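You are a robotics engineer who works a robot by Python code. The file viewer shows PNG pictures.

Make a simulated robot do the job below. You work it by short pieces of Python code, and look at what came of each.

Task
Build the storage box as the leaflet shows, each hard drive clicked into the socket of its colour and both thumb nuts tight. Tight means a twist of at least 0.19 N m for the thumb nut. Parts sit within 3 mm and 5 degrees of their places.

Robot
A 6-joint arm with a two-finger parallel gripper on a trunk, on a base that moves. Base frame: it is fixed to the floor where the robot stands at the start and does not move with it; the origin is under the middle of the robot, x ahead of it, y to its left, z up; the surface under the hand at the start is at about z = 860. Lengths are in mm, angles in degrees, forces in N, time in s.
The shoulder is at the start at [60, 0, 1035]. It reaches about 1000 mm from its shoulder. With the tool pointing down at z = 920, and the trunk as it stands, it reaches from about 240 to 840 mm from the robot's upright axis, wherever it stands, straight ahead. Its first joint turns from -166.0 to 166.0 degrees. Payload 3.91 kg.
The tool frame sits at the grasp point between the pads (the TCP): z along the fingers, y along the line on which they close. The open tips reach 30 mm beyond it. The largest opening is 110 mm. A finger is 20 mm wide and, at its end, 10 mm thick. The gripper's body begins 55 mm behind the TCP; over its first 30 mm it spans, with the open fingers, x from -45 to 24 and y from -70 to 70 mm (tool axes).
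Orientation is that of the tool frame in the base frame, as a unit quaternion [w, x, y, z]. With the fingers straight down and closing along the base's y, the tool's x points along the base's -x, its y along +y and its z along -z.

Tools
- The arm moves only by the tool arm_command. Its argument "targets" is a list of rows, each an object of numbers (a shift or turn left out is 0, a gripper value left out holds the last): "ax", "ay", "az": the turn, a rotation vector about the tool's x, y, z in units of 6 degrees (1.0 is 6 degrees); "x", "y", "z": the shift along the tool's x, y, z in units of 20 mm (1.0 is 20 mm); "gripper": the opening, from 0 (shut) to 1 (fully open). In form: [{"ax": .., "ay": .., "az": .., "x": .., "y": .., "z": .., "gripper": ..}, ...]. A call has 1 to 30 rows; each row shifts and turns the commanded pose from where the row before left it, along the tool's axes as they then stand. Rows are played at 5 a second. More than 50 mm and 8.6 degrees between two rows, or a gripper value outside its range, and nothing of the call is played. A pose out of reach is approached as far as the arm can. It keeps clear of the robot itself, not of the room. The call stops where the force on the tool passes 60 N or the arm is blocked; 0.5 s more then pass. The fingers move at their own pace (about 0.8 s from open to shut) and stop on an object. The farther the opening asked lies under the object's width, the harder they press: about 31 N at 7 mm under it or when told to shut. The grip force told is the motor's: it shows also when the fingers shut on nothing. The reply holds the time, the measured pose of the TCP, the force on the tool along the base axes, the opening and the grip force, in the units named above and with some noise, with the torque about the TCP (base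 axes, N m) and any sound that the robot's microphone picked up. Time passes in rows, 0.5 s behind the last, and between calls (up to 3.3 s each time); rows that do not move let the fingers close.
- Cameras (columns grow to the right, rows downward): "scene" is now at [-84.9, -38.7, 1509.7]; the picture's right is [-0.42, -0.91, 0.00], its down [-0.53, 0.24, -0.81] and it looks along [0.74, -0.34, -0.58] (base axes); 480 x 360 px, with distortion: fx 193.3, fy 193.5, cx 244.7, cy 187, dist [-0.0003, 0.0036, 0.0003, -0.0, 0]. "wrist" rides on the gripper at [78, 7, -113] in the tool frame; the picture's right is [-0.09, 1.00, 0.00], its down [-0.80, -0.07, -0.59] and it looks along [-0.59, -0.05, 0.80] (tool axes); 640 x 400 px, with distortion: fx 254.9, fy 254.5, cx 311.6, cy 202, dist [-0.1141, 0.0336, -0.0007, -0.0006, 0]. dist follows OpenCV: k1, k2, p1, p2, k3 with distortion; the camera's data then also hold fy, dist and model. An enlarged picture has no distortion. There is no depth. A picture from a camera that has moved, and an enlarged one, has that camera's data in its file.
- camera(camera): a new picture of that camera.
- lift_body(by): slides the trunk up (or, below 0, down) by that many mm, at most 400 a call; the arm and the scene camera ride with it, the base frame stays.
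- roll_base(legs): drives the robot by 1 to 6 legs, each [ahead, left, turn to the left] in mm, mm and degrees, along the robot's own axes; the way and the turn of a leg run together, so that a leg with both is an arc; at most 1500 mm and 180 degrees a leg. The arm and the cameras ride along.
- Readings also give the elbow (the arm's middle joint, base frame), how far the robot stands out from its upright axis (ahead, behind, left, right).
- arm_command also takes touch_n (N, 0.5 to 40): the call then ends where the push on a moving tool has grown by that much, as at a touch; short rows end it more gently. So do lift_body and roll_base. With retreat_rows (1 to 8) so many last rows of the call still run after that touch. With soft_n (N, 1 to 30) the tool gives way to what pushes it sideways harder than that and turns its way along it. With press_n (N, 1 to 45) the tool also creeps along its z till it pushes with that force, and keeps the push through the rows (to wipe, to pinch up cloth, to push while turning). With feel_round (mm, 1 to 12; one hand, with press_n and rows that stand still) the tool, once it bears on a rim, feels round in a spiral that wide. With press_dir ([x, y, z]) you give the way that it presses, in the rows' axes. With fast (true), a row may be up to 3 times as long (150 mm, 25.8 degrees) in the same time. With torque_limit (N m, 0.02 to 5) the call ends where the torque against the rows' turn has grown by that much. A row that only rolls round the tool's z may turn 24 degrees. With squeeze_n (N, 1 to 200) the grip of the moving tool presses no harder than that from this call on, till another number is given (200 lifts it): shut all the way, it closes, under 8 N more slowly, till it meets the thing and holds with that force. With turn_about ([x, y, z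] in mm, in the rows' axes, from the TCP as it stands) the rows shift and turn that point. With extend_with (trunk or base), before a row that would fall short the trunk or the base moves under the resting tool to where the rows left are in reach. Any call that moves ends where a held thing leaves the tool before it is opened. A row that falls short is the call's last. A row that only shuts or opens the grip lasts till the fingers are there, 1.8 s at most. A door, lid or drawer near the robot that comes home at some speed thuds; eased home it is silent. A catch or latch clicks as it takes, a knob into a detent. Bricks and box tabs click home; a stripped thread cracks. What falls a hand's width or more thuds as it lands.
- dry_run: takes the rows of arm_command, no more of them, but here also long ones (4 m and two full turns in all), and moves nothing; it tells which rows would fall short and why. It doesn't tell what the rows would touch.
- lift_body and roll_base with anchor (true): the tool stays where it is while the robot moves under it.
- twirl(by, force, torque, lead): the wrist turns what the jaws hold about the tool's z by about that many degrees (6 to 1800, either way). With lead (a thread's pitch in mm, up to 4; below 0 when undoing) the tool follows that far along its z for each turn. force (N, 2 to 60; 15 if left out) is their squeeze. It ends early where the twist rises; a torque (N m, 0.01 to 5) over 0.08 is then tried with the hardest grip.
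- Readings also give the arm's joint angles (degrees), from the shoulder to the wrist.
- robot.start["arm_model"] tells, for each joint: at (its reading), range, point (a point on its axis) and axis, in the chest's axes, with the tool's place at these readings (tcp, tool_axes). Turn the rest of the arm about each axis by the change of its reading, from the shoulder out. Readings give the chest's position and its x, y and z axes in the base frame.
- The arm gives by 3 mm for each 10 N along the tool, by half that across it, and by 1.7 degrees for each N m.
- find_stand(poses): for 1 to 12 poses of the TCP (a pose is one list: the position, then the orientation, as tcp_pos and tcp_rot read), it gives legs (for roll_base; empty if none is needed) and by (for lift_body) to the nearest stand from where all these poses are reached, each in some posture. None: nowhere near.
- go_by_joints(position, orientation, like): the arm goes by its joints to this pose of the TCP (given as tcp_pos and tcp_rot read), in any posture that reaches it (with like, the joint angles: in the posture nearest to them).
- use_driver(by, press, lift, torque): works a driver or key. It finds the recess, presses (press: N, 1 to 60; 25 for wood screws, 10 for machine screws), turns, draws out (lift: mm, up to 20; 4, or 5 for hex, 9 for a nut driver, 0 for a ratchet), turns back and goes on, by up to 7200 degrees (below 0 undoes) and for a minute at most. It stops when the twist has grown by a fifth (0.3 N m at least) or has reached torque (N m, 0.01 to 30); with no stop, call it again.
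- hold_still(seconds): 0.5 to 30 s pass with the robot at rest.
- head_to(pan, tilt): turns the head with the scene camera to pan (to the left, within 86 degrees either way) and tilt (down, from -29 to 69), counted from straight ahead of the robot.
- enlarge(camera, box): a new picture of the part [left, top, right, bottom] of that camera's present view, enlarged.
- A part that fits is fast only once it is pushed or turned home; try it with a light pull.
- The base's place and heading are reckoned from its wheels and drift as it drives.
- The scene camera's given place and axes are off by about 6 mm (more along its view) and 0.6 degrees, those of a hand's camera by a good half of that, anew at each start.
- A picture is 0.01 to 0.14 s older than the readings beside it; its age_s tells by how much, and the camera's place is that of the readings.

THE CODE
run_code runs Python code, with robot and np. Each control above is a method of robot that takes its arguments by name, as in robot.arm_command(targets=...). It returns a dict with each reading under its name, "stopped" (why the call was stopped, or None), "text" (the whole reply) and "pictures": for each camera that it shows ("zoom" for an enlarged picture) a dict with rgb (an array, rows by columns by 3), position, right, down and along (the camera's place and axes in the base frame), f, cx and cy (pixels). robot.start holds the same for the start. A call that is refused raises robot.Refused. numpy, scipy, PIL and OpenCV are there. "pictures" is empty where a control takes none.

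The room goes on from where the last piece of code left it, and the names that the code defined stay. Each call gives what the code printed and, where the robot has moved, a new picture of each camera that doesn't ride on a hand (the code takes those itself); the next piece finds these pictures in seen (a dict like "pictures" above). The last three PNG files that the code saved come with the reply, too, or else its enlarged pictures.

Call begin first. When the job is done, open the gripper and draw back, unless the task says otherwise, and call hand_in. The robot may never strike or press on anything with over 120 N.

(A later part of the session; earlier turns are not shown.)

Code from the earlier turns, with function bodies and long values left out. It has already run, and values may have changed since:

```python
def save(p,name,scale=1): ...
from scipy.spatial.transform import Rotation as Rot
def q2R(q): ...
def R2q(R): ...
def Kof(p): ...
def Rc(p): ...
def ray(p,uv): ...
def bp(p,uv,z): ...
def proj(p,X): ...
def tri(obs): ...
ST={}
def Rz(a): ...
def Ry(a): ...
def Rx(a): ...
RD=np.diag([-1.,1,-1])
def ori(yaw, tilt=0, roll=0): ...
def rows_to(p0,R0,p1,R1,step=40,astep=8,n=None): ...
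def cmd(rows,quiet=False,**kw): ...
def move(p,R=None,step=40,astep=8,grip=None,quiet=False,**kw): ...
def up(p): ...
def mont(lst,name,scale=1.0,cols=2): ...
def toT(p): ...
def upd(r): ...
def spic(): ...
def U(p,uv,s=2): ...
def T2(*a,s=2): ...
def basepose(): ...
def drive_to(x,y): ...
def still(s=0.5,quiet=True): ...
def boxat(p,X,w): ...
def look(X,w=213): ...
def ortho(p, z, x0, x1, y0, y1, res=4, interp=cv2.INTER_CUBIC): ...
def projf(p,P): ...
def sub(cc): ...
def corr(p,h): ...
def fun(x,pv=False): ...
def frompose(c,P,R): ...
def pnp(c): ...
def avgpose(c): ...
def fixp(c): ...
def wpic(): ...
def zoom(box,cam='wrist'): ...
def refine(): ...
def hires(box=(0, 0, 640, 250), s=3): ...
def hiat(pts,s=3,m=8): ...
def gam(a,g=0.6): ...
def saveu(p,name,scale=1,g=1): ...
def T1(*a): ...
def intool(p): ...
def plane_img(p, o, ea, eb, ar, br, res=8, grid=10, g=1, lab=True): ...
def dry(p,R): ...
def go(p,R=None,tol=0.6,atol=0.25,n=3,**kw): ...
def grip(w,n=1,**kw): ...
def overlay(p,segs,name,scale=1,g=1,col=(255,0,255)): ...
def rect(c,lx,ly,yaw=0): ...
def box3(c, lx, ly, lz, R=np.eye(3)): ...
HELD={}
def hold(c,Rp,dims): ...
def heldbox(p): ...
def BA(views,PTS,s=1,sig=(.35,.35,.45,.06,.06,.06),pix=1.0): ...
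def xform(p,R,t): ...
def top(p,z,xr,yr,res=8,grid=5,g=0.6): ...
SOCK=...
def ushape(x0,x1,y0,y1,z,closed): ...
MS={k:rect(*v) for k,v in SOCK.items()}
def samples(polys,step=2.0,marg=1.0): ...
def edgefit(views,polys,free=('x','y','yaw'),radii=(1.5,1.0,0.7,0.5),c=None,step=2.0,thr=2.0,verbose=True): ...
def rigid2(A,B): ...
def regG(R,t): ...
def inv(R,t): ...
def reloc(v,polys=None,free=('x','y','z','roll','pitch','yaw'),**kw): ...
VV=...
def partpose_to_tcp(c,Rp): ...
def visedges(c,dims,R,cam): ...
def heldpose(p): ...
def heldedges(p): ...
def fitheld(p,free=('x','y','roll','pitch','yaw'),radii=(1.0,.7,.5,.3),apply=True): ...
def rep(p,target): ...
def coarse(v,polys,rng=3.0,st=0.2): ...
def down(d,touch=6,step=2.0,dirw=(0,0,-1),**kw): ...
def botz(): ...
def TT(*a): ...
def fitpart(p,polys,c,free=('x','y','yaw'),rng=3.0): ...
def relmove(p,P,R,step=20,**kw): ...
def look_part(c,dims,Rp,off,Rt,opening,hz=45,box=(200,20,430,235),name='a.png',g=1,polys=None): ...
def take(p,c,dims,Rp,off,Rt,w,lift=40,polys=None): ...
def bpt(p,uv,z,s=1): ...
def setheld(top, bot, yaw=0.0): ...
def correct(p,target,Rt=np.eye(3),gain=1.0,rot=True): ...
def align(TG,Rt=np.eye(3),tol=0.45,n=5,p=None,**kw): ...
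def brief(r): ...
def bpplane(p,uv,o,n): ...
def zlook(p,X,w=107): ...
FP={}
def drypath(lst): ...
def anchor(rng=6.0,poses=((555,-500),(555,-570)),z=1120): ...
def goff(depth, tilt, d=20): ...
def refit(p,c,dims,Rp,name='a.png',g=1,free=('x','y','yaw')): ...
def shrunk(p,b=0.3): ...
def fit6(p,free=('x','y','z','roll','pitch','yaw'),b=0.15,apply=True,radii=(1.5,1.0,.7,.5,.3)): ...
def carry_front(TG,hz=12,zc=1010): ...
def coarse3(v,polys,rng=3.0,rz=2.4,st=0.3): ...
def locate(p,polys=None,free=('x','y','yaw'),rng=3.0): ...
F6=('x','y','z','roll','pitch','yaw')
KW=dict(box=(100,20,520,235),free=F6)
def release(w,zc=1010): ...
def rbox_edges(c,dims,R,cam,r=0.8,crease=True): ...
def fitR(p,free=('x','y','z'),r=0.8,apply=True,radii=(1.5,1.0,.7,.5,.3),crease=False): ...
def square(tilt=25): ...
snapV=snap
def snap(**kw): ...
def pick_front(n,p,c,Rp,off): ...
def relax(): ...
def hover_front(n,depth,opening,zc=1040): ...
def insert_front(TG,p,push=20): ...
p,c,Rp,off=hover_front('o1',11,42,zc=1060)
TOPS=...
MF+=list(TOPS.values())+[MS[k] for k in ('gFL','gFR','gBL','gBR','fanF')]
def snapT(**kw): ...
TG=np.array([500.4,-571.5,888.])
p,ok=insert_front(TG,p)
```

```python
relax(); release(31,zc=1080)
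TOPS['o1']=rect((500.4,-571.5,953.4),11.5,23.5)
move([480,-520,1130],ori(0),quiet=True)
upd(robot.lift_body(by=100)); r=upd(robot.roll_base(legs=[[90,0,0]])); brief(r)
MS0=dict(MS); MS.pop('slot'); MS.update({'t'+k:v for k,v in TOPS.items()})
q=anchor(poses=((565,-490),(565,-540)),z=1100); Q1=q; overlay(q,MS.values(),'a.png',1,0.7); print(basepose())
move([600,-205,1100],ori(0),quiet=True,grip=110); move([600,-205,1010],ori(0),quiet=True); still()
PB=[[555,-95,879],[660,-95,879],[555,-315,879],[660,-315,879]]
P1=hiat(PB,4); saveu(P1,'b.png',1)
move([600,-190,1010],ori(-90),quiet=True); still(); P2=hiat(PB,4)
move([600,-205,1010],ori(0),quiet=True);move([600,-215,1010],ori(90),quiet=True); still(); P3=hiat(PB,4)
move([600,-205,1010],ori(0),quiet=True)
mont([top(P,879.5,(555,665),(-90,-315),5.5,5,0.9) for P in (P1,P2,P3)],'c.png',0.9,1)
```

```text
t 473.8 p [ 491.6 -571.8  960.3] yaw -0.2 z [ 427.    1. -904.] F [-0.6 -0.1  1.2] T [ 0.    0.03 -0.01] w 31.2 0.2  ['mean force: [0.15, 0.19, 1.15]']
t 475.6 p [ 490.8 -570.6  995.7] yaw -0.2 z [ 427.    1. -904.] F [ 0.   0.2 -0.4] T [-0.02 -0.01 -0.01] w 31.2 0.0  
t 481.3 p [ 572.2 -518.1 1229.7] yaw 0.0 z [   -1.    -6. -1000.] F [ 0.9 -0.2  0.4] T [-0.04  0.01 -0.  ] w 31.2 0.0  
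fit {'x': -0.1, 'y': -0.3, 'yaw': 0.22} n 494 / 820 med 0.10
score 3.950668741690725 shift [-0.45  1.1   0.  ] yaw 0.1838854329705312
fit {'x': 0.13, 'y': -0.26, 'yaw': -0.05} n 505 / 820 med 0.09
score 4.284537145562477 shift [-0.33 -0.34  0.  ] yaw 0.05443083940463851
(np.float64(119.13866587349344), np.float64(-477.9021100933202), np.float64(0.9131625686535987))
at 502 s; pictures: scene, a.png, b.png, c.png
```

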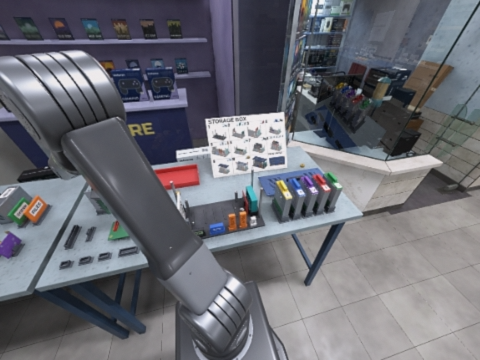

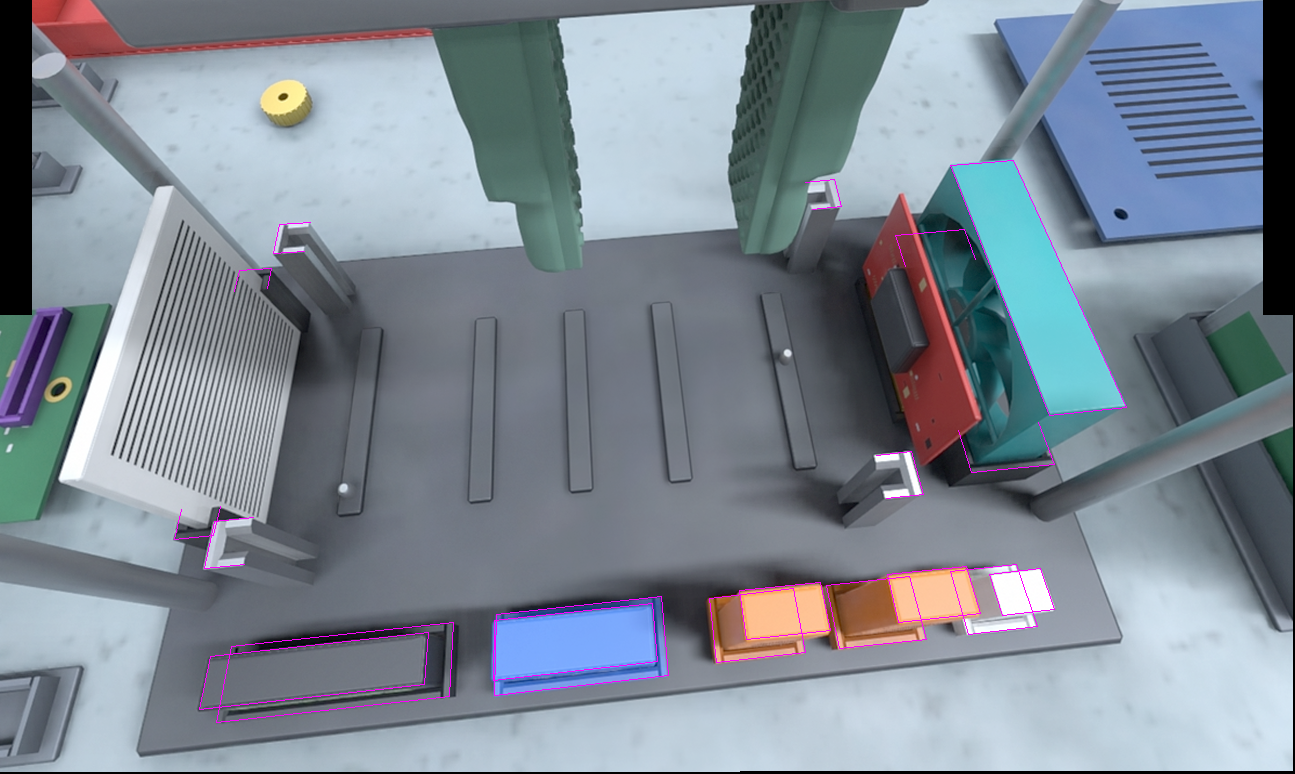

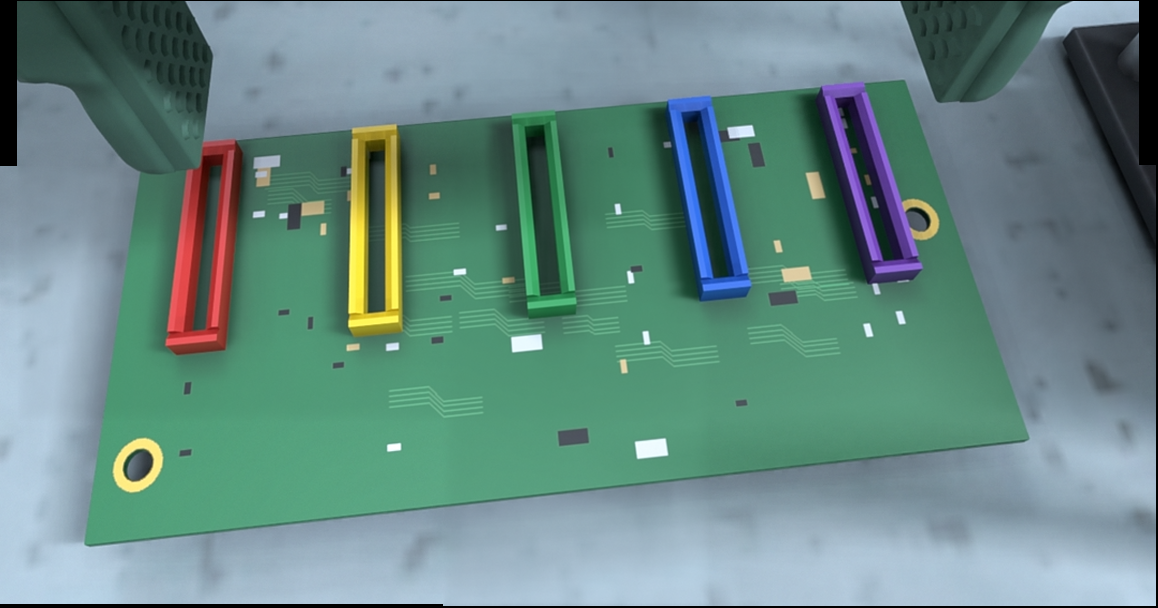

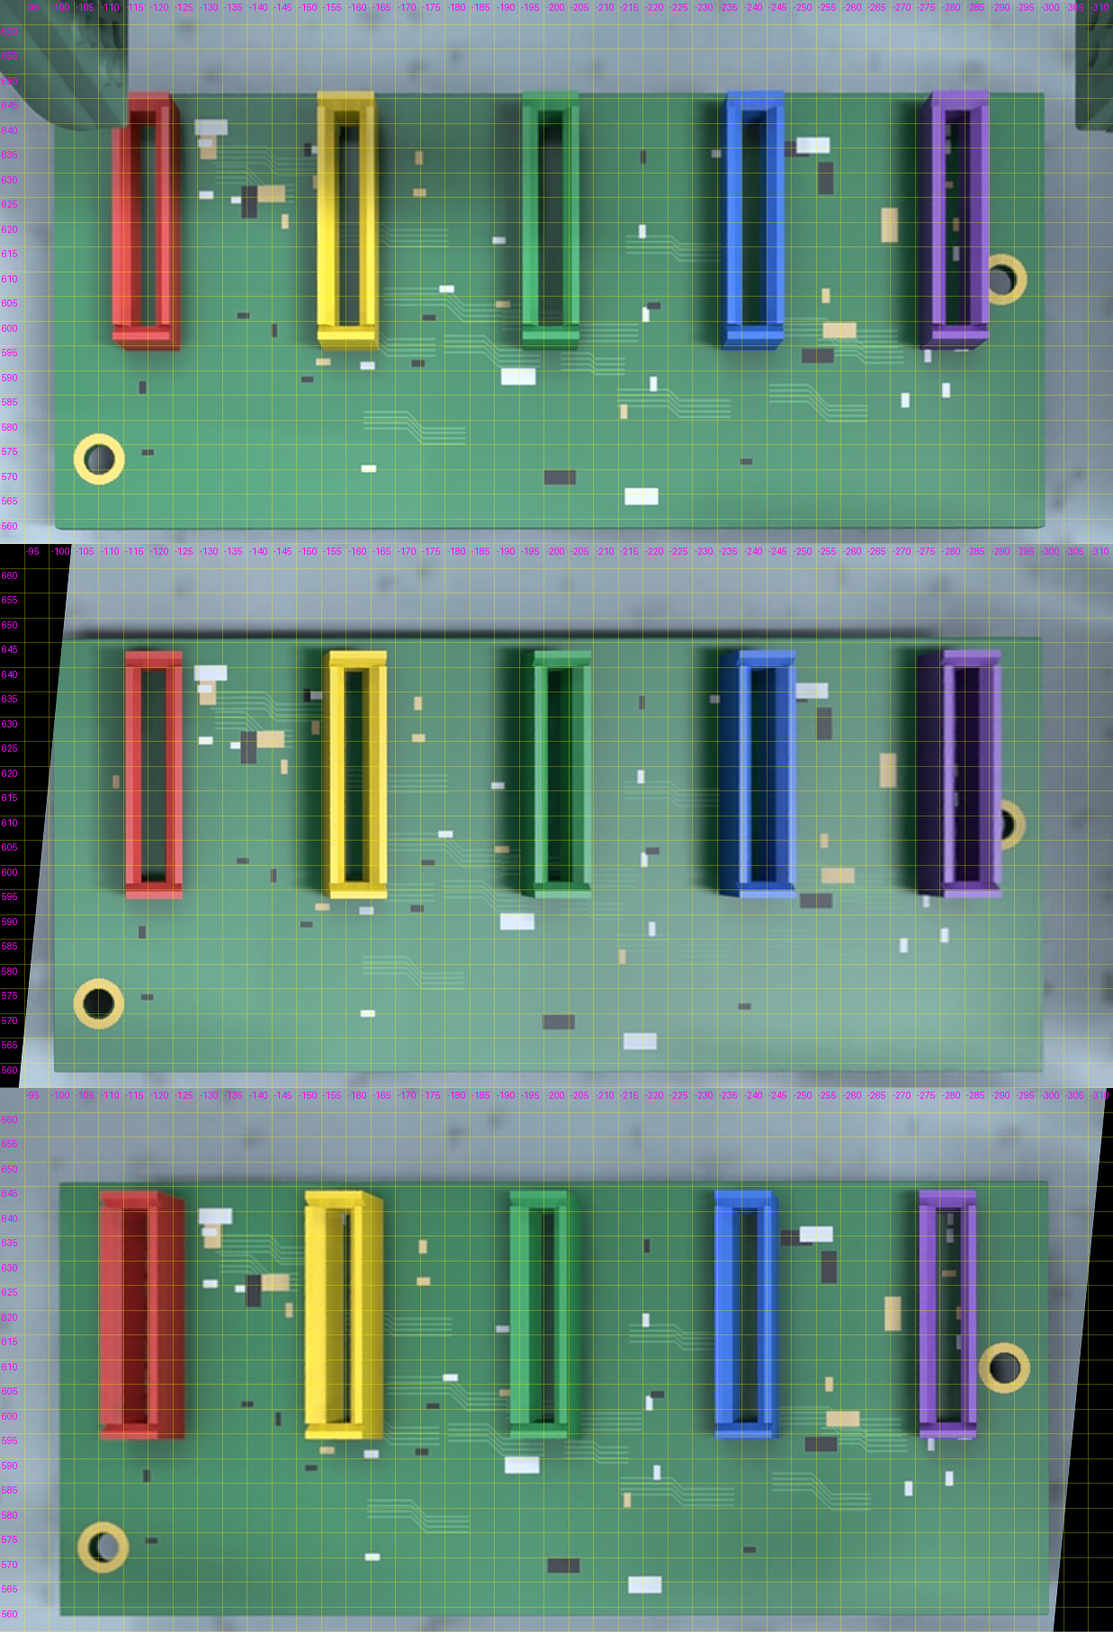

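```python
def circ(c,r,n=12): return [np.array(c,float)+[r*np.cos(a),r*np.sin(a),0] for a in np.linspace(0,2*np.pi,n+1)]
PC=np.array([602.2,-201.3,879.5])
SK=[rect((16.8,81-40.5*i,9),50,11.4) for i in range(5)]
PV=[]
for P in (P1,P2,P3):
    R,t,x=edgefit([P],[rect(PC,88,200),circ(PC+[-30,91,0],5.1),circ(PC+[6.3,-91.1,0],5.1)],('x','y','z','yaw'),c=PC,radii=(1.2,.8,.5,.3)); PV.append(xform(P,*inv(R,t)))
for i in range(5):
    R,t,x=edgefit(PV,[np.array(SK[i])+PC],('x','y','z'),radii=(1.2,.8,.5,.3)); SK[i]=np.array(SK[i])+x[:3]
print([s[:4].mean(0) for s in SK])
for h in ([-30,91,0],[6.3,-91.1,0]): edgefit(PV,[circ(PC+h,5.1)],('x','y'),radii=(.5,.3))
PP=[rect((0,0,0),88,200),circ([-30,91,0],5.1),circ([6.3,-91.1,0],5.1)]+SK
p,c,Rp=look_part(PC,(88,200,1.6),np.eye(3),(3,0,31),ori(0),28,hz=22,box=(100,0,540,235),polys=PP)
```

```text
fit {'x': -0.27, 'y': 0.22, 'z': 0.16, 'yaw': 0.07} n 277 / 336 med 0.05
fit {'x': -0.21, 'y': 0.27, 'z': -0.43, 'yaw': -0.01} n 299 / 336 med 0.06
fit {'x': 0.01, 'y': -0.59, 'z': -0.21, 'yaw': 0.06} n 315 / 336 med 0.03
fit {'x': -0.25, 'y': -0.49, 'z': 1.24} n 66 / 180 med 0.05
fit {'x': 0.25, 'y': -0.42, 'z': -1.01} n 153 / 180 med 0.11
fit {'x': 0.12, 'y': 0.12, 'z': -0.74} n 140 / 180 med 0.06
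fit {'x': 0.3, 'y': 0.46, 'z': -1.23} n 165 / 180 med 0.10
fit {'x': 0.26, 'y': 0.65, 'z': 1.6} n 65 / 180 med 0.04
[array([16.55, 80.51, 10.24]), array([17.05, 40.08,  7.99]), array([16.92,  0.12,  8.26]), array([ 17.1 , -40.04,   7.77]), array([ 17.06, -80.35,  10.6 ])]
fit {'x': 0.15, 'y': 0.13} n 50 / 72 med 0.11
fit {'x': -0.17, 'y': -0.28} n 43 / 72 med 0.10
t 503.2 p [ 605.4 -200.6  932.8] yaw 0.1 z [   -1.     0. -1000.] F [-0.1 -0.2 -0.2] T [-0.02 -0.01 -0.02] w 28.6 0.0  
fit {'x': -0.09, 'y': -0.09, 'yaw': 0.12} n 499 / 830 med 0.05
coarse [-0.2  0.6  0. ] 3.49 2.68
part [ 601.91 -200.79  879.5 ] [0.   0.   0.12]
at 503 s; pictures: scene, a.png
```

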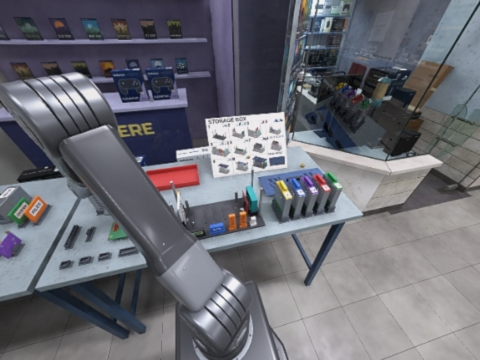

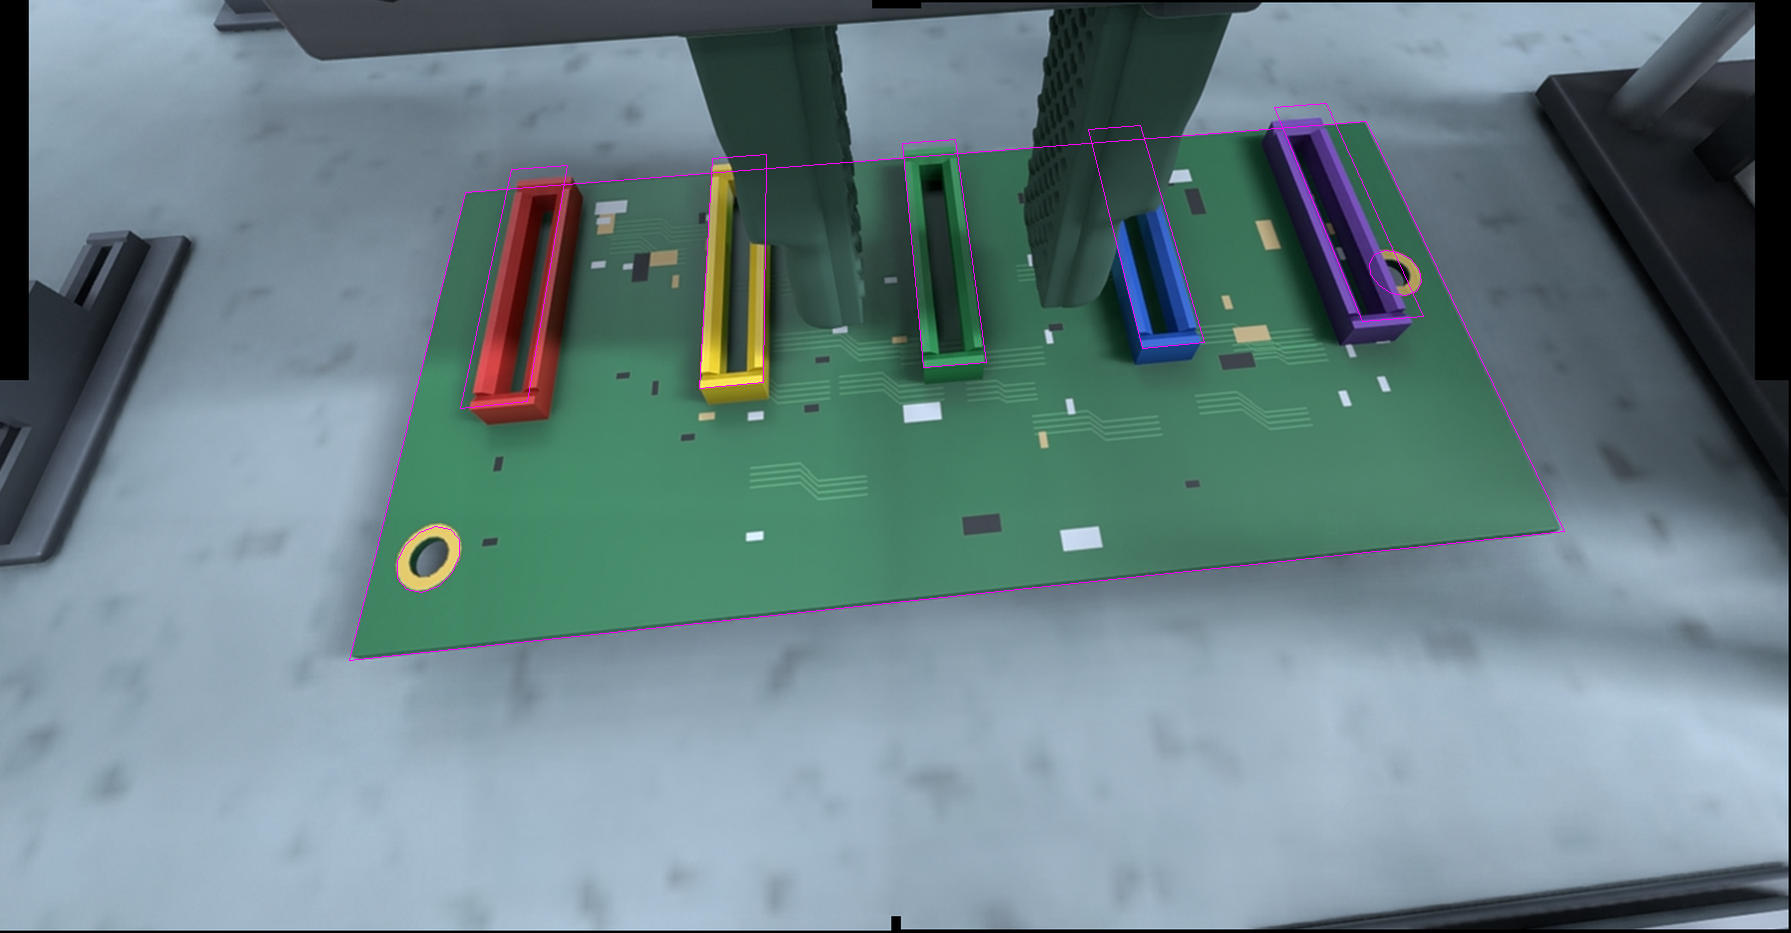

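```python
SK=[np.array(rect((16.8,80-40*i,7),49.2,11.2)) for i in range(5)]
pv=xform(p,*inv(Rp,c-Rp@PC))
for i in range(5):
    R,t,x=edgefit(PV+[pv],[SK[i]+PC],('x','y','z'),radii=(.9,.7,.5,.3)); SK[i]=SK[i]+x[:3]
print([s[:4].mean(0) for s in SK])
m=np.mean([s[:4].mean(0) for s in SK],0); SK=[np.array(rect((m[0],80-40*i,m[2]),49.2,11.2)) for i in range(5)]
PP=[rect((0,0,0),87.8,199.6),circ([-29.85,91.1,0],5.1),circ([6.15,-91.3,0],5.1)]+SK
overlay(pv,[np.array(q)+PC for q in PP],'b.png',1.0)
relmove(p,c+[4,0,35],Rp@ori(0),step=8)
r=down(9,touch=2.5,step=0.7); refine(); print(ST['p'])
```

```text
fit {'x': -0.5, 'y': 0.2, 'z': 0.91} n 207 / 232 med 0.06
fit {'x': -0.43, 'y': 0.17, 'z': 0.86} n 200 / 232 med 0.06
fit {'x': -0.37, 'y': 0.1, 'z': 0.87} n 212 / 232 med 0.08
fit {'x': -0.19, 'y': 0.02, 'z': 1.02} n 177 / 232 med 0.06
fit {'x': -0.97, 'y': -0.04, 'z': 1.03} n 166 / 232 med 0.05
[array([16.3 , 80.2 ,  7.91]), array([16.37, 40.17,  7.86]), array([16.43,  0.1 ,  7.87]), array([ 16.61, -39.98,   8.02]), array([ 15.83, -80.04,   8.03])]
t 504.2 p [ 606.3 -202.   914.4] yaw -0.4 z [   -2.    -0. -1000.] F [-0.3  1.5  0.1] T [-0.02 -0.01 -0.03] w 28.6 0.0  
t 506.8 p [ 605.7 -199.8  908.8] yaw -0.4 z [   -2.    -0. -1000.] F [-0.8  0.3 -0.3] T [-0.01  0.01 -0.01] w 28.6 0.1 stopped in row 10: the force on the tool changed by as much as was ask 
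[ 605.97 -200.24  908.62]
at 507 s; pictures: scene, b.png
```

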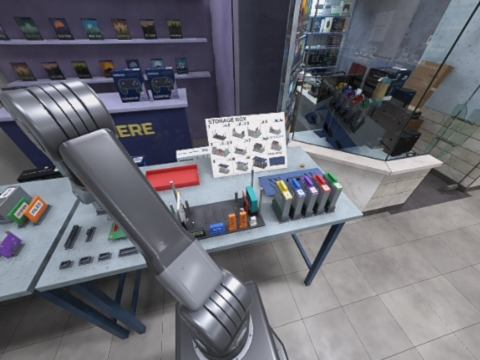

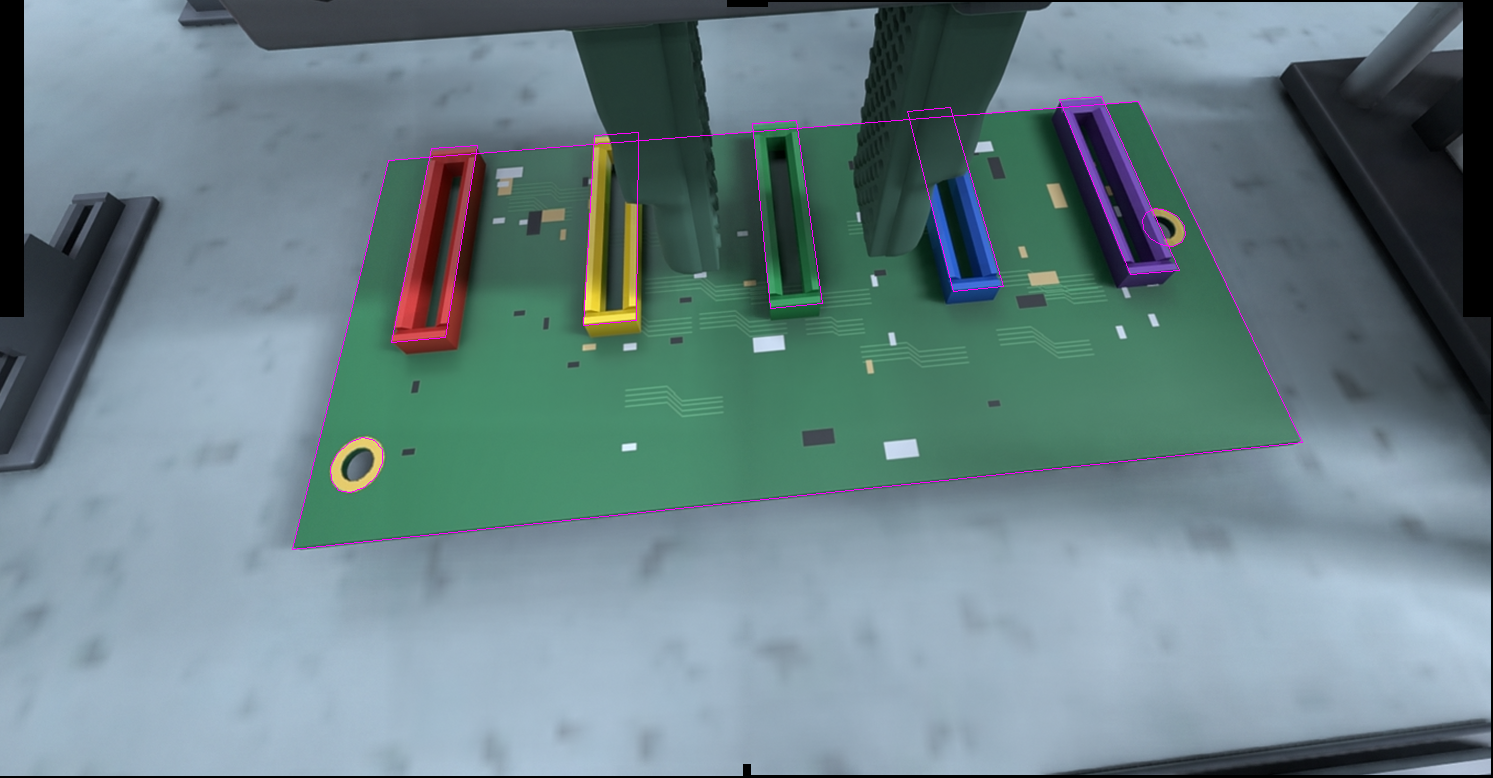

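```python
SK=[np.array(rect((16.3,80.05-40*i,7.9),48.6,11.2)) for i in range(5)]
PP=[rect((0,0,0),87.8,199.6),circ([-29.85,91.1,0],5.1),circ([6.15,-91.3,0],5.1)]+SK
cmd([dict(z=-0.8/20,y=-0.4/20),{}]); grip(16); grip(0)
HELD['polys']=PP; hold(c,Rp,(88,200,2))
down(25,touch=10,step=3,dirw=(0,0,1)); still(quiet=False)
PH=hires((60,0,580,235),3); HELD['polys']=[PP[0],PP[1],PP[2],SK[0],SK[1],SK[3],SK[4]]
cc,RR=heldpose(PH); d,s1,s2=coarse3(PH,heldedges(PH)); print(d,s1,s2); HELD['c']=HELD['c']+PH['tR'].T@d
fitheld(PH,F6); print(HELD['c'],np.degrees(Rot.from_matrix(HELD['R']@RD).as_rotvec())); overlay(PH,heldedges(PH),'a.png',0.9)
```

```text
t 507.3 p [ 607.  -201.3  910.1] yaw -0.4 z [   -2.    -0. -1000.] F [-0.6 -0.3 -0.2] T [-0.06  0.02 -0.02] w 28.6 0.1  
t 508.1 p [ 605.6 -202.9  909.9] yaw -0.3 z [    4.    -3. -1000.] F [-1.1  0.5  0.2] T [ 0.02  0.01 -0.03] w 15.6 0.0  ['mean force: [0.25, -0.07, 0.37]']
t 508.9 p [ 605.5 -203.3  910. ] yaw -0.4 z [    6.     1. -1000.] F [ 1.3 -0.8 -0.2] T [ 0.07 -0.05 -0.02] w 10.4 30.5  ['mean force: [0.26, 0.01, -0.07]']
held [ 3.7   1.81 29.77]
t 511.1 p [ 607.1 -201.4  935.1] yaw -0.3 z [    6.     1. -1000.] F [ 1.3 -0.1 -0.9] T [-0.02 -0.01 -0.04] w 10.3 31.1  
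t 511.6 p [ 607.1 -201.4  934.8] yaw -0.3 z [    6.     1. -1000.] F [ 0.7 -0.2 -0.4] T [ 0.   -0.01 -0.01] w 10.3 31.5  ['mean force: [0.1, -0.07, -0.82]']
[-0.9 -1.5  0. ] 3.845641466135445 3.1977636439047323
fit {'x': -0.02, 'y': -0.01, 'z': -0.06, 'roll': -0.02, 'pitch': -0.11, 'yaw': -0.47} n 629 / 742 med 0.04
[ 4.61  0.3  29.83] [ 0.1   0.25 -0.03]
at 512 s; pictures: scene, a.png
```

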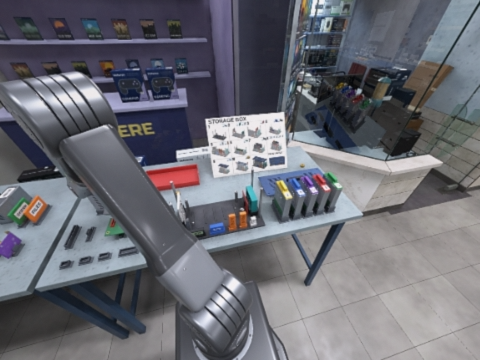

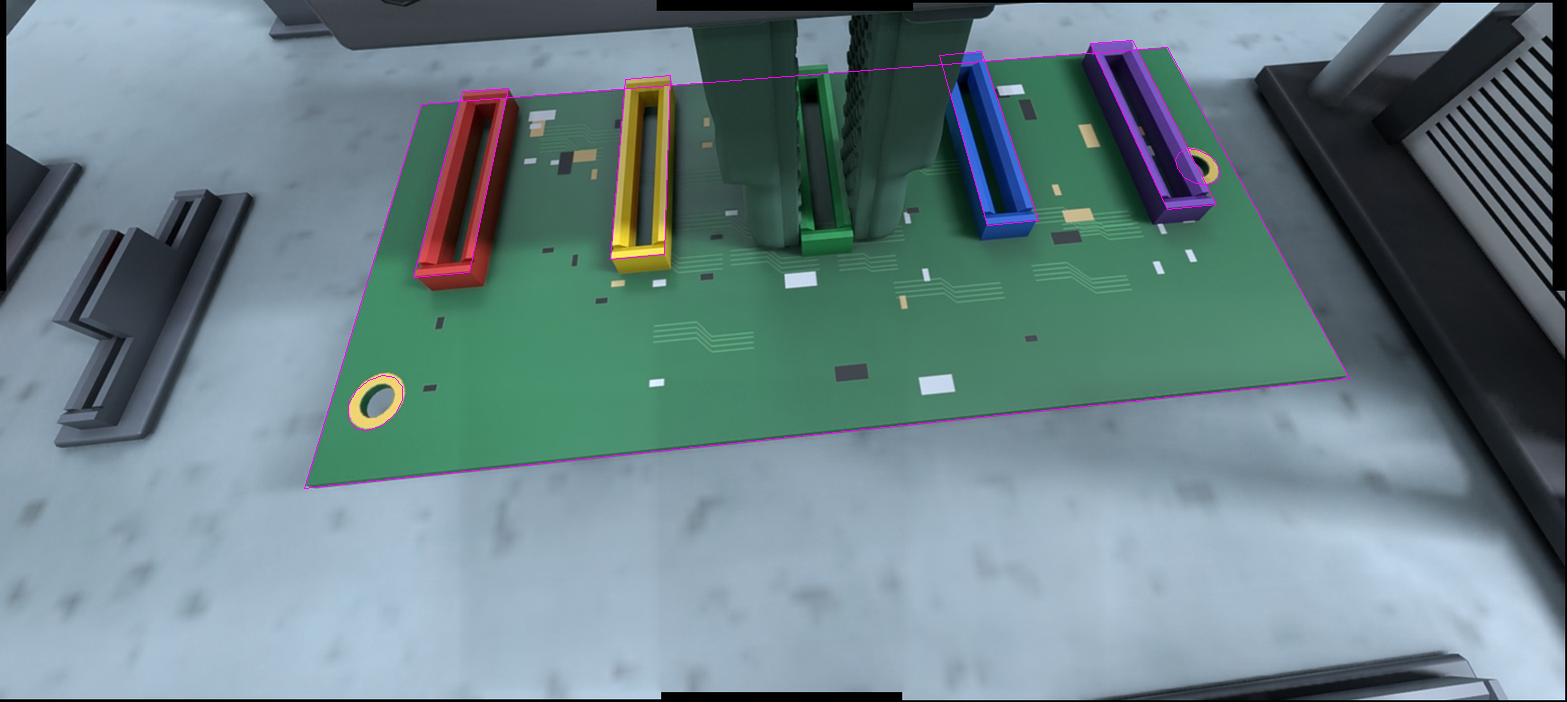

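```python
pL=tri([U(VV[0],(327,386),1),U(VV[1],(424,746),1),U(VV[2],(305,124),1),U(VV[4],(258,439),1.1),U(VV[3],(310,340),1)]); print(pL)
pR=tri([U(VV[0],(922,215),1),U(VV[1],(278,223),1),U(VV[2],(448,568),1),U(VV[4],(803,248),1.1),U(VV[5],(641,537),1.1)]); print(pR)
R,t=rigid2([[-29.85,91.1,0],[6.15,-91.3,0]],[pL[0],pR[0]]); print(t)
RT=R; TG=np.array([t[0],t[1],888.])
move([603,-205,1110],ori(0),quiet=True,step=30); move([592.7,-511.5,1110],ori(0),quiet=True,step=25)
go(*partpose_to_tcp(TG+[0,0,80],RT),step=20)
p=snapV(box=(40,0,600,235)); rep(p,TG); overlay(p,list(MS.values())+heldedges(p),'a.png',0.8,0.8)
```

```text
(array([ 558.18, -420.67,  885.2 ]), [array([-1. ,  0.7]), array([ 0.7, -0.2]), array([ 0.8, -0.2]), array([ 0.1, -0.1]), array([ 0.8, -0. ])])
(array([ 594.2 , -602.47,  885.35]), [array([-1.8,  0.6]), array([-0.2, -0.4]), array([-0.6,  0.8]), array([ 0.5, -1.1]), array([-0.2,  0.2])])
rot 0.041372910997176764 res [[-0.1, 0.3], [0.1, -0.3]]
[ 588.04 -511.46    0.  ]
t 520.4 p [ 591.4 -511.2  998.6] yaw 0.3 z [    8.    -6. -1000.] F [ 0.6  0.4 -0.8] T [ 0.02  0.01 -0.03] w 10.3 30.9  
loc shift [ 0.96 -0.39 -1.27] score 3.78/3.56 drot [-0.    0.   -0.09]
bottom [ 587.83 -511.7   965.51] err [-0.21 -0.24] rot [-0.44 -0.18  0.28]
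at 520 s; pictures: scene, a.png
```

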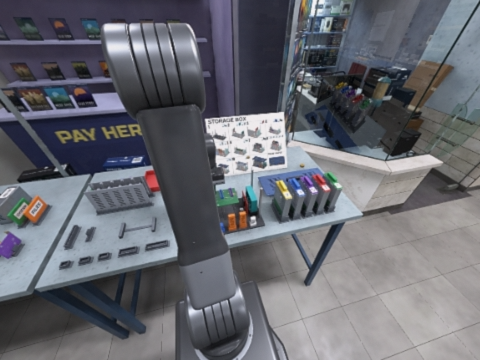

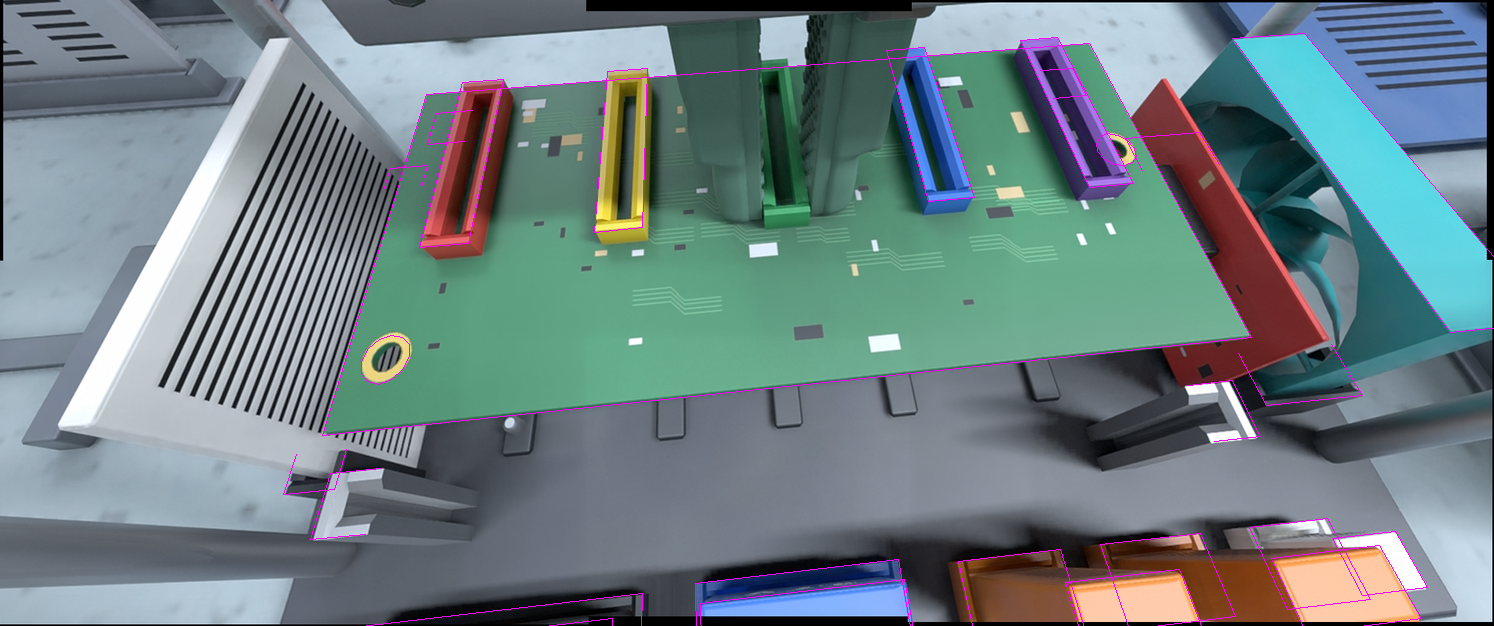

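```python
Pt,Rtt=partpose_to_tcp(TG+[0,0,2+1],RT)
cmd(rows_to(p['tcp'],p['tR'],p['tcp']*[0,0,1]+Pt*[1,1,0],Rtt,n=2),quiet=True)
r=down(p['tcp'][2]-Pt[2],touch=4,step=4); print(botz())
MG=[]
for x0_,x1_ in ((528.2,541.1),):
    for y0_,y1_ in ((-397.7,-409.8),(-625.6,-613.5)):
        MG+=[ushape(x0_,x1_,y0_,y1_,936,'y0'),[[x0_,y1_,933],[x0_,y1_,871.6],[x0_+3.9,y1_,871.6]],[[x1_,y1_,933],[x1_,y1_,871.6],[x1_-3.9,y1_,871.6]]]
for y in (-420.7,-479,-511.5,-544,-602.4): pass
p0=hires((20,0,620,235),3); p=locate(p0,MG+[MS['tfan']],rng=2.1); rep(p,TG)
overlay(p,MG+[MS['tfan']]+heldedges(p)+[circ(pL[0],1.5),circ(pR[0],1.5)],'a.png',0.8,0.8)
z1=zlook(p,pL[0]); z2=zlook(p,pR[0]); overlay(z1,heldedges(z1)+[circ(pL[0],1.5)],'b.png',1.3,0.7)
```

```text
t 525.5 p [ 592.9 -511.5  921.8] yaw -0.2 z [    8.     1. -1000.] F [-0.3  0.2 -1.5] T [-0.   -0.02  0.  ] w 10.3 30.7  
[ 587.77 -510.77  889.99]
loc shift [ 0.97 -0.73 -0.3 ] score 3.78/3.57 drot [-0.    0.   -0.13]
bottom [ 588.34 -511.32  889.72] err [0.3  0.14] rot [-0.   -0.21 -0.24]
at 526 s; pictures: scene, a.png, b.png
```

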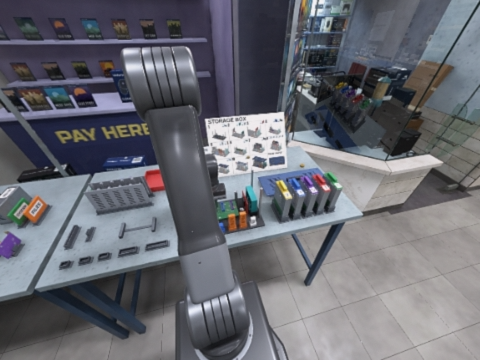

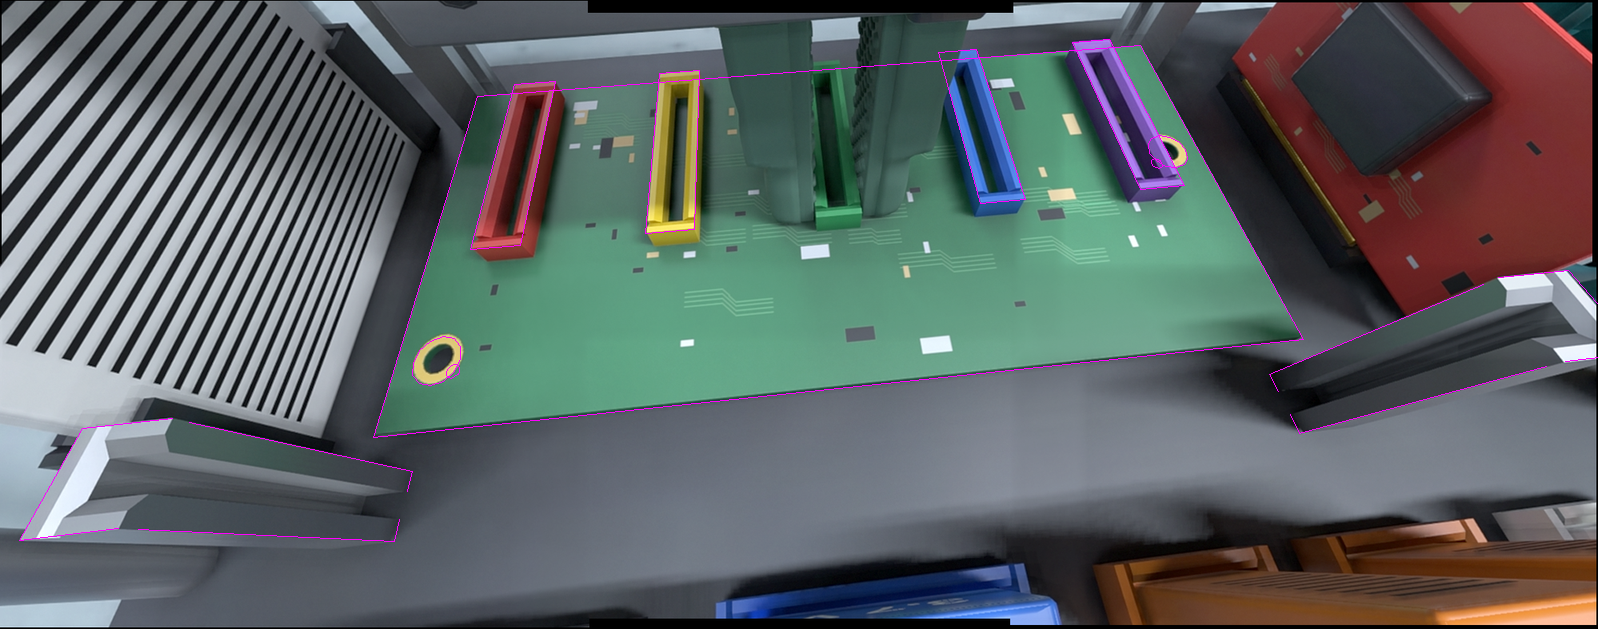

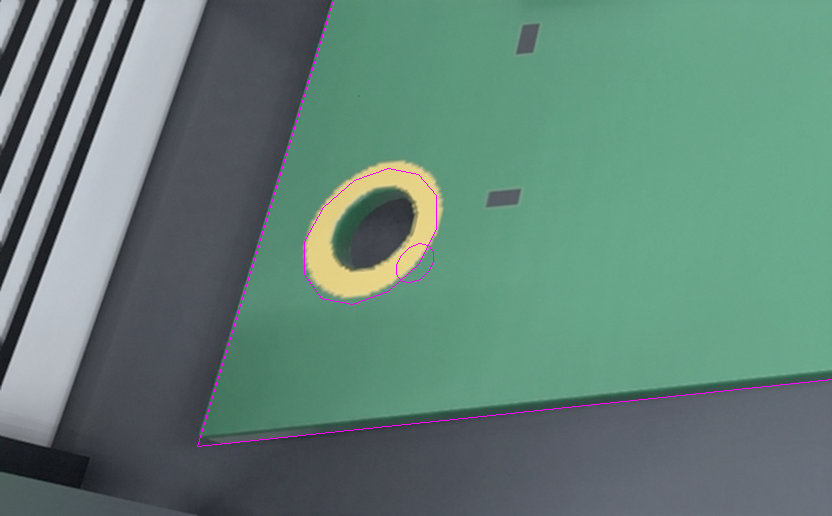

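```python
HELD['c']=HELD['c']+np.array([-0.35,0,0])
def snapP():
    return locate(hires((20,0,620,235),3),MG+[MS['tfan']],rng=2.1)
def holes(p):
    c,R=heldpose(p); e=[(c+R@np.array(h)-q[0]).round(2) for h,q in (([-29.85,91.1,0],pL),([6.15,-91.3,0],pR))]; print('hole err',e); return np.abs(np.array(e)[:,:2]).max()
for i in range(4):
    Pt,Rtt=partpose_to_tcp(TG+[0,0,2],RT); cmd(rows_to(p['tcp'],p['tR'],p['tcp']+(Pt-p['tcp'])*0.85,Rtt,n=2),quiet=True)
    p=snapP()
    if holes(p)<0.6: break
r=down(15,touch=4,step=1); print(botz())
p=snapP(); holes(p); rep(p,TG)
z1=zlook(p,pL[0]); z2=zlook(p,pR[0]); mont([gam(up(z1),.7),gam(up(z2),.7)],'b.png',1.1); overlay(p,MG+heldedges(p),'a.png',0.8,0.8)
```

```text
loc shift [ 0.45 -1.19  0.34] score 3.47/3.40 drot [ 0.    0.   -0.15]
hole err [array([0.68, 0.32, 5.52]), array([ 1.34, -0.14,  4.81])]
loc shift [ 0.62 -0.36  0.21] score 3.69/3.44 drot [ 0.    0.   -0.18]
hole err [array([-0.47, -0.03,  5.61]), array([ 0.37, -0.45,  5.74])]
t 530.2 p [ 590.8 -509.5  908.9] yaw 0.4 z [    8.     1. -1000.] F [ 0.4  0.4 -0.2] T [ 0.03 -0.    0.01] w 10.3 31.2 stopped in row 14: the force on the tool changed by as much as was ask 
[ 587.07 -510.01  877.47]
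loc shift [ 0.53 -0.41 -0.07] score 3.46/3.45 drot [ 0.    0.   -0.16]
hole err [array([-0.6 ,  0.83, -5.67]), array([ 0.  ,  0.36, -5.7 ])]
bottom [ 587.74 -510.83  877.61] err [-0.3   0.63] rot [-0.02 -0.12  0.2 ]
at 530 s; pictures: scene, b.png, a.png
```

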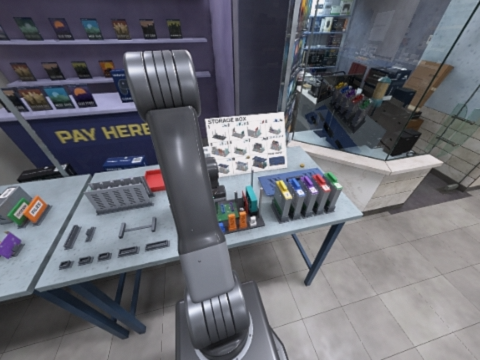

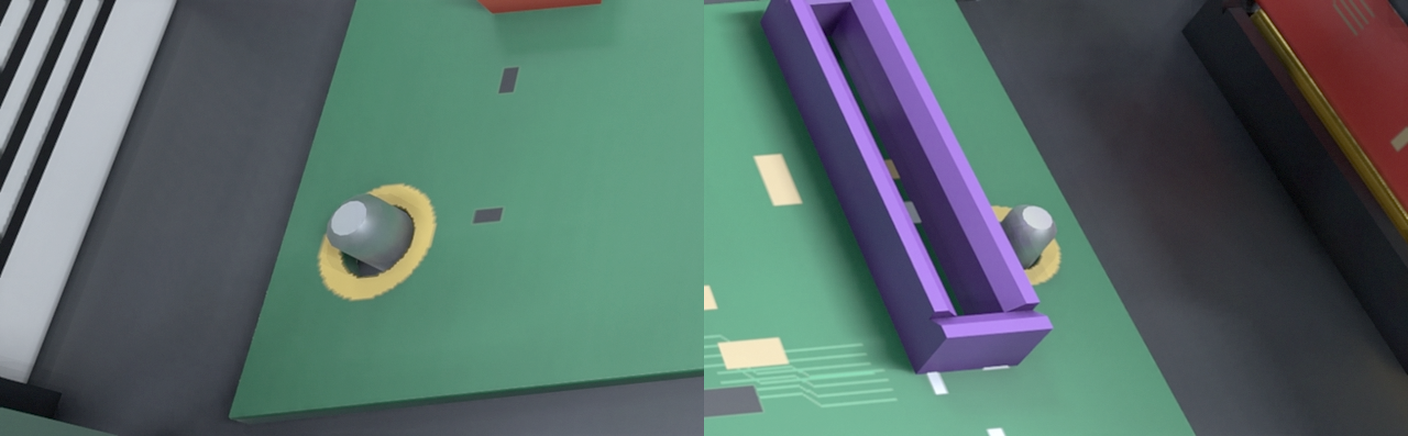

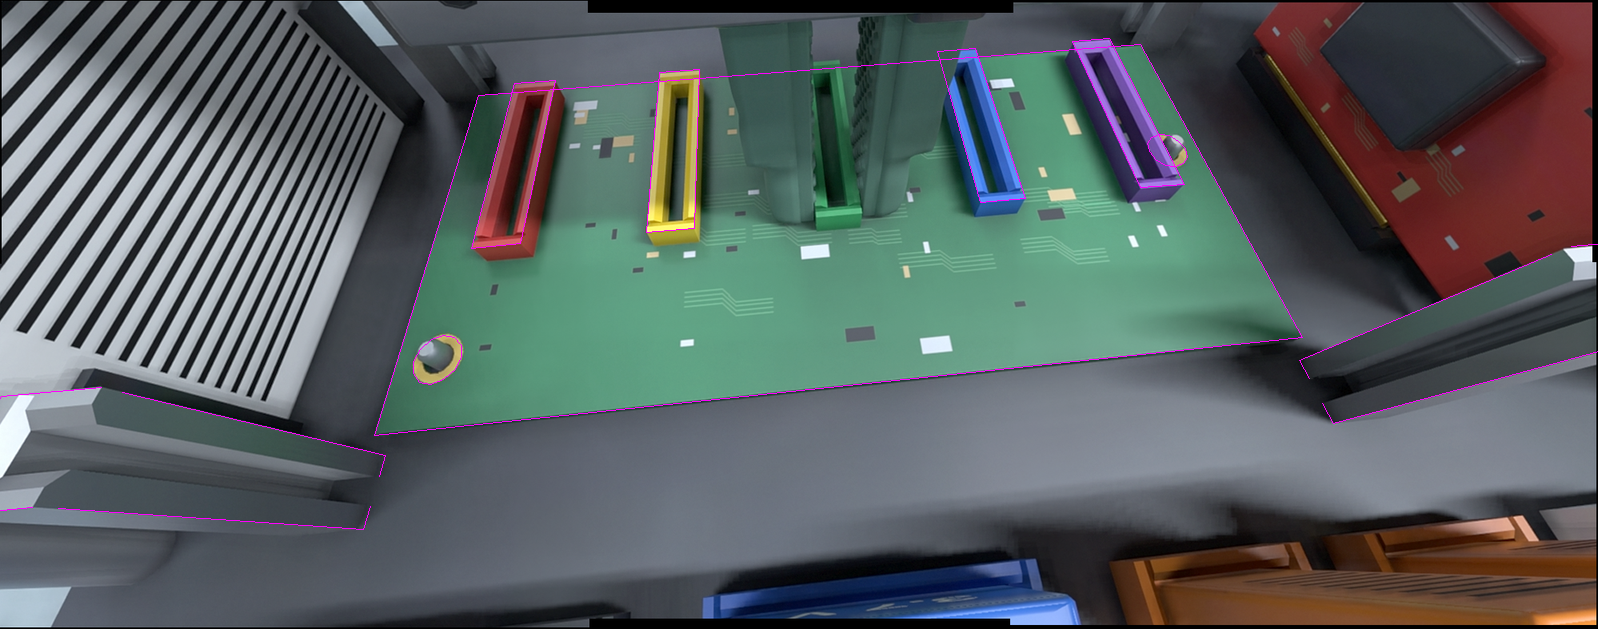

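```python
cmd(rows_to(p['tcp'],p['tR'],p['tcp']+[0.25,-0.55,0],p['tR'],n=2),quiet=True)
r=down(5,touch=10,step=1); print(botz()); relax()
p=snapP(); holes(p)
grip(24,n=2); move(ST['p']+[0,0,60],step=15,quiet=True); move([575,-511,1100],ori(0),quiet=True,grip=110); still()
Q2=snapV(); PCB0=np.array([588.04,-511.46,879.5]); R,t,x=edgefit([Q2],[np.array(q)+PCB0 for q in PP],('x','y','z','yaw'),c=PCB0,radii=(1.2,.8,.5,.3)); PCBin=[(np.array(q)+PCB0)@R.T+t for q in PP]
overlay(Q2,PCBin,'a.png',0.9,0.8)
WB=[[720,-10,860],[720,-260,860],[820,-10,990],[820,-260,990],[720,-10,990],[720,-260,990]]
move([700,-135,1120],ori(0),quiet=True); still(); V1=hiat(WB,3.5); saveu(V1,'b.png',1)
move([740,-135,1100],ori(90),quiet=True); still(); V2=hiat(WB,3.5); saveu(V2,'c.png',1); print(ST['p'],ST['r']['joint angles'])
```

```text
t 532.2 p [ 591.2 -512.1  909.9] yaw 0.3 z [    8.     1. -1000.] F [-0.3  0.4 -1.2] T [-0.04  0.02  0.  ] w 10.3 30.8 stopped in row 5: the force on the tool changed by as much as was aske 
[ 587.4  -511.57  877.97]
loc shift [ 0.45 -0.4  -0.02] score 3.50/3.41 drot [ 0.    0.   -0.08]
hole err [array([-0.51, -0.21, -5.38]), array([ 0.31, -0.64, -5.38])]
t 532.9 p [ 591.9 -513.2  908.6] yaw 0.4 z [    4.     1. -1000.] F [-0.5  0.3 -0.4] T [ 0.01  0.   -0.01] w 24.3 0.0  ['mean force: [0.08, 0.23, 0.11]']
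loc shift [ 1.   -0.83 -1.35] score 4.29/4.08 drot [ 0.   -0.   -0.13]
fit {'x': -0.03, 'y': -0.49, 'z': -0.49, 'yaw': 0.18} n 542 / 622 med 0.08
[ 738.46 -137.25 1098.2 ] [-36.3, 49.1, 0.0, 43.4, -0.1, 87.5, -52.7]
at 543 s; pictures: scene, a.png, b.png, c.png
```

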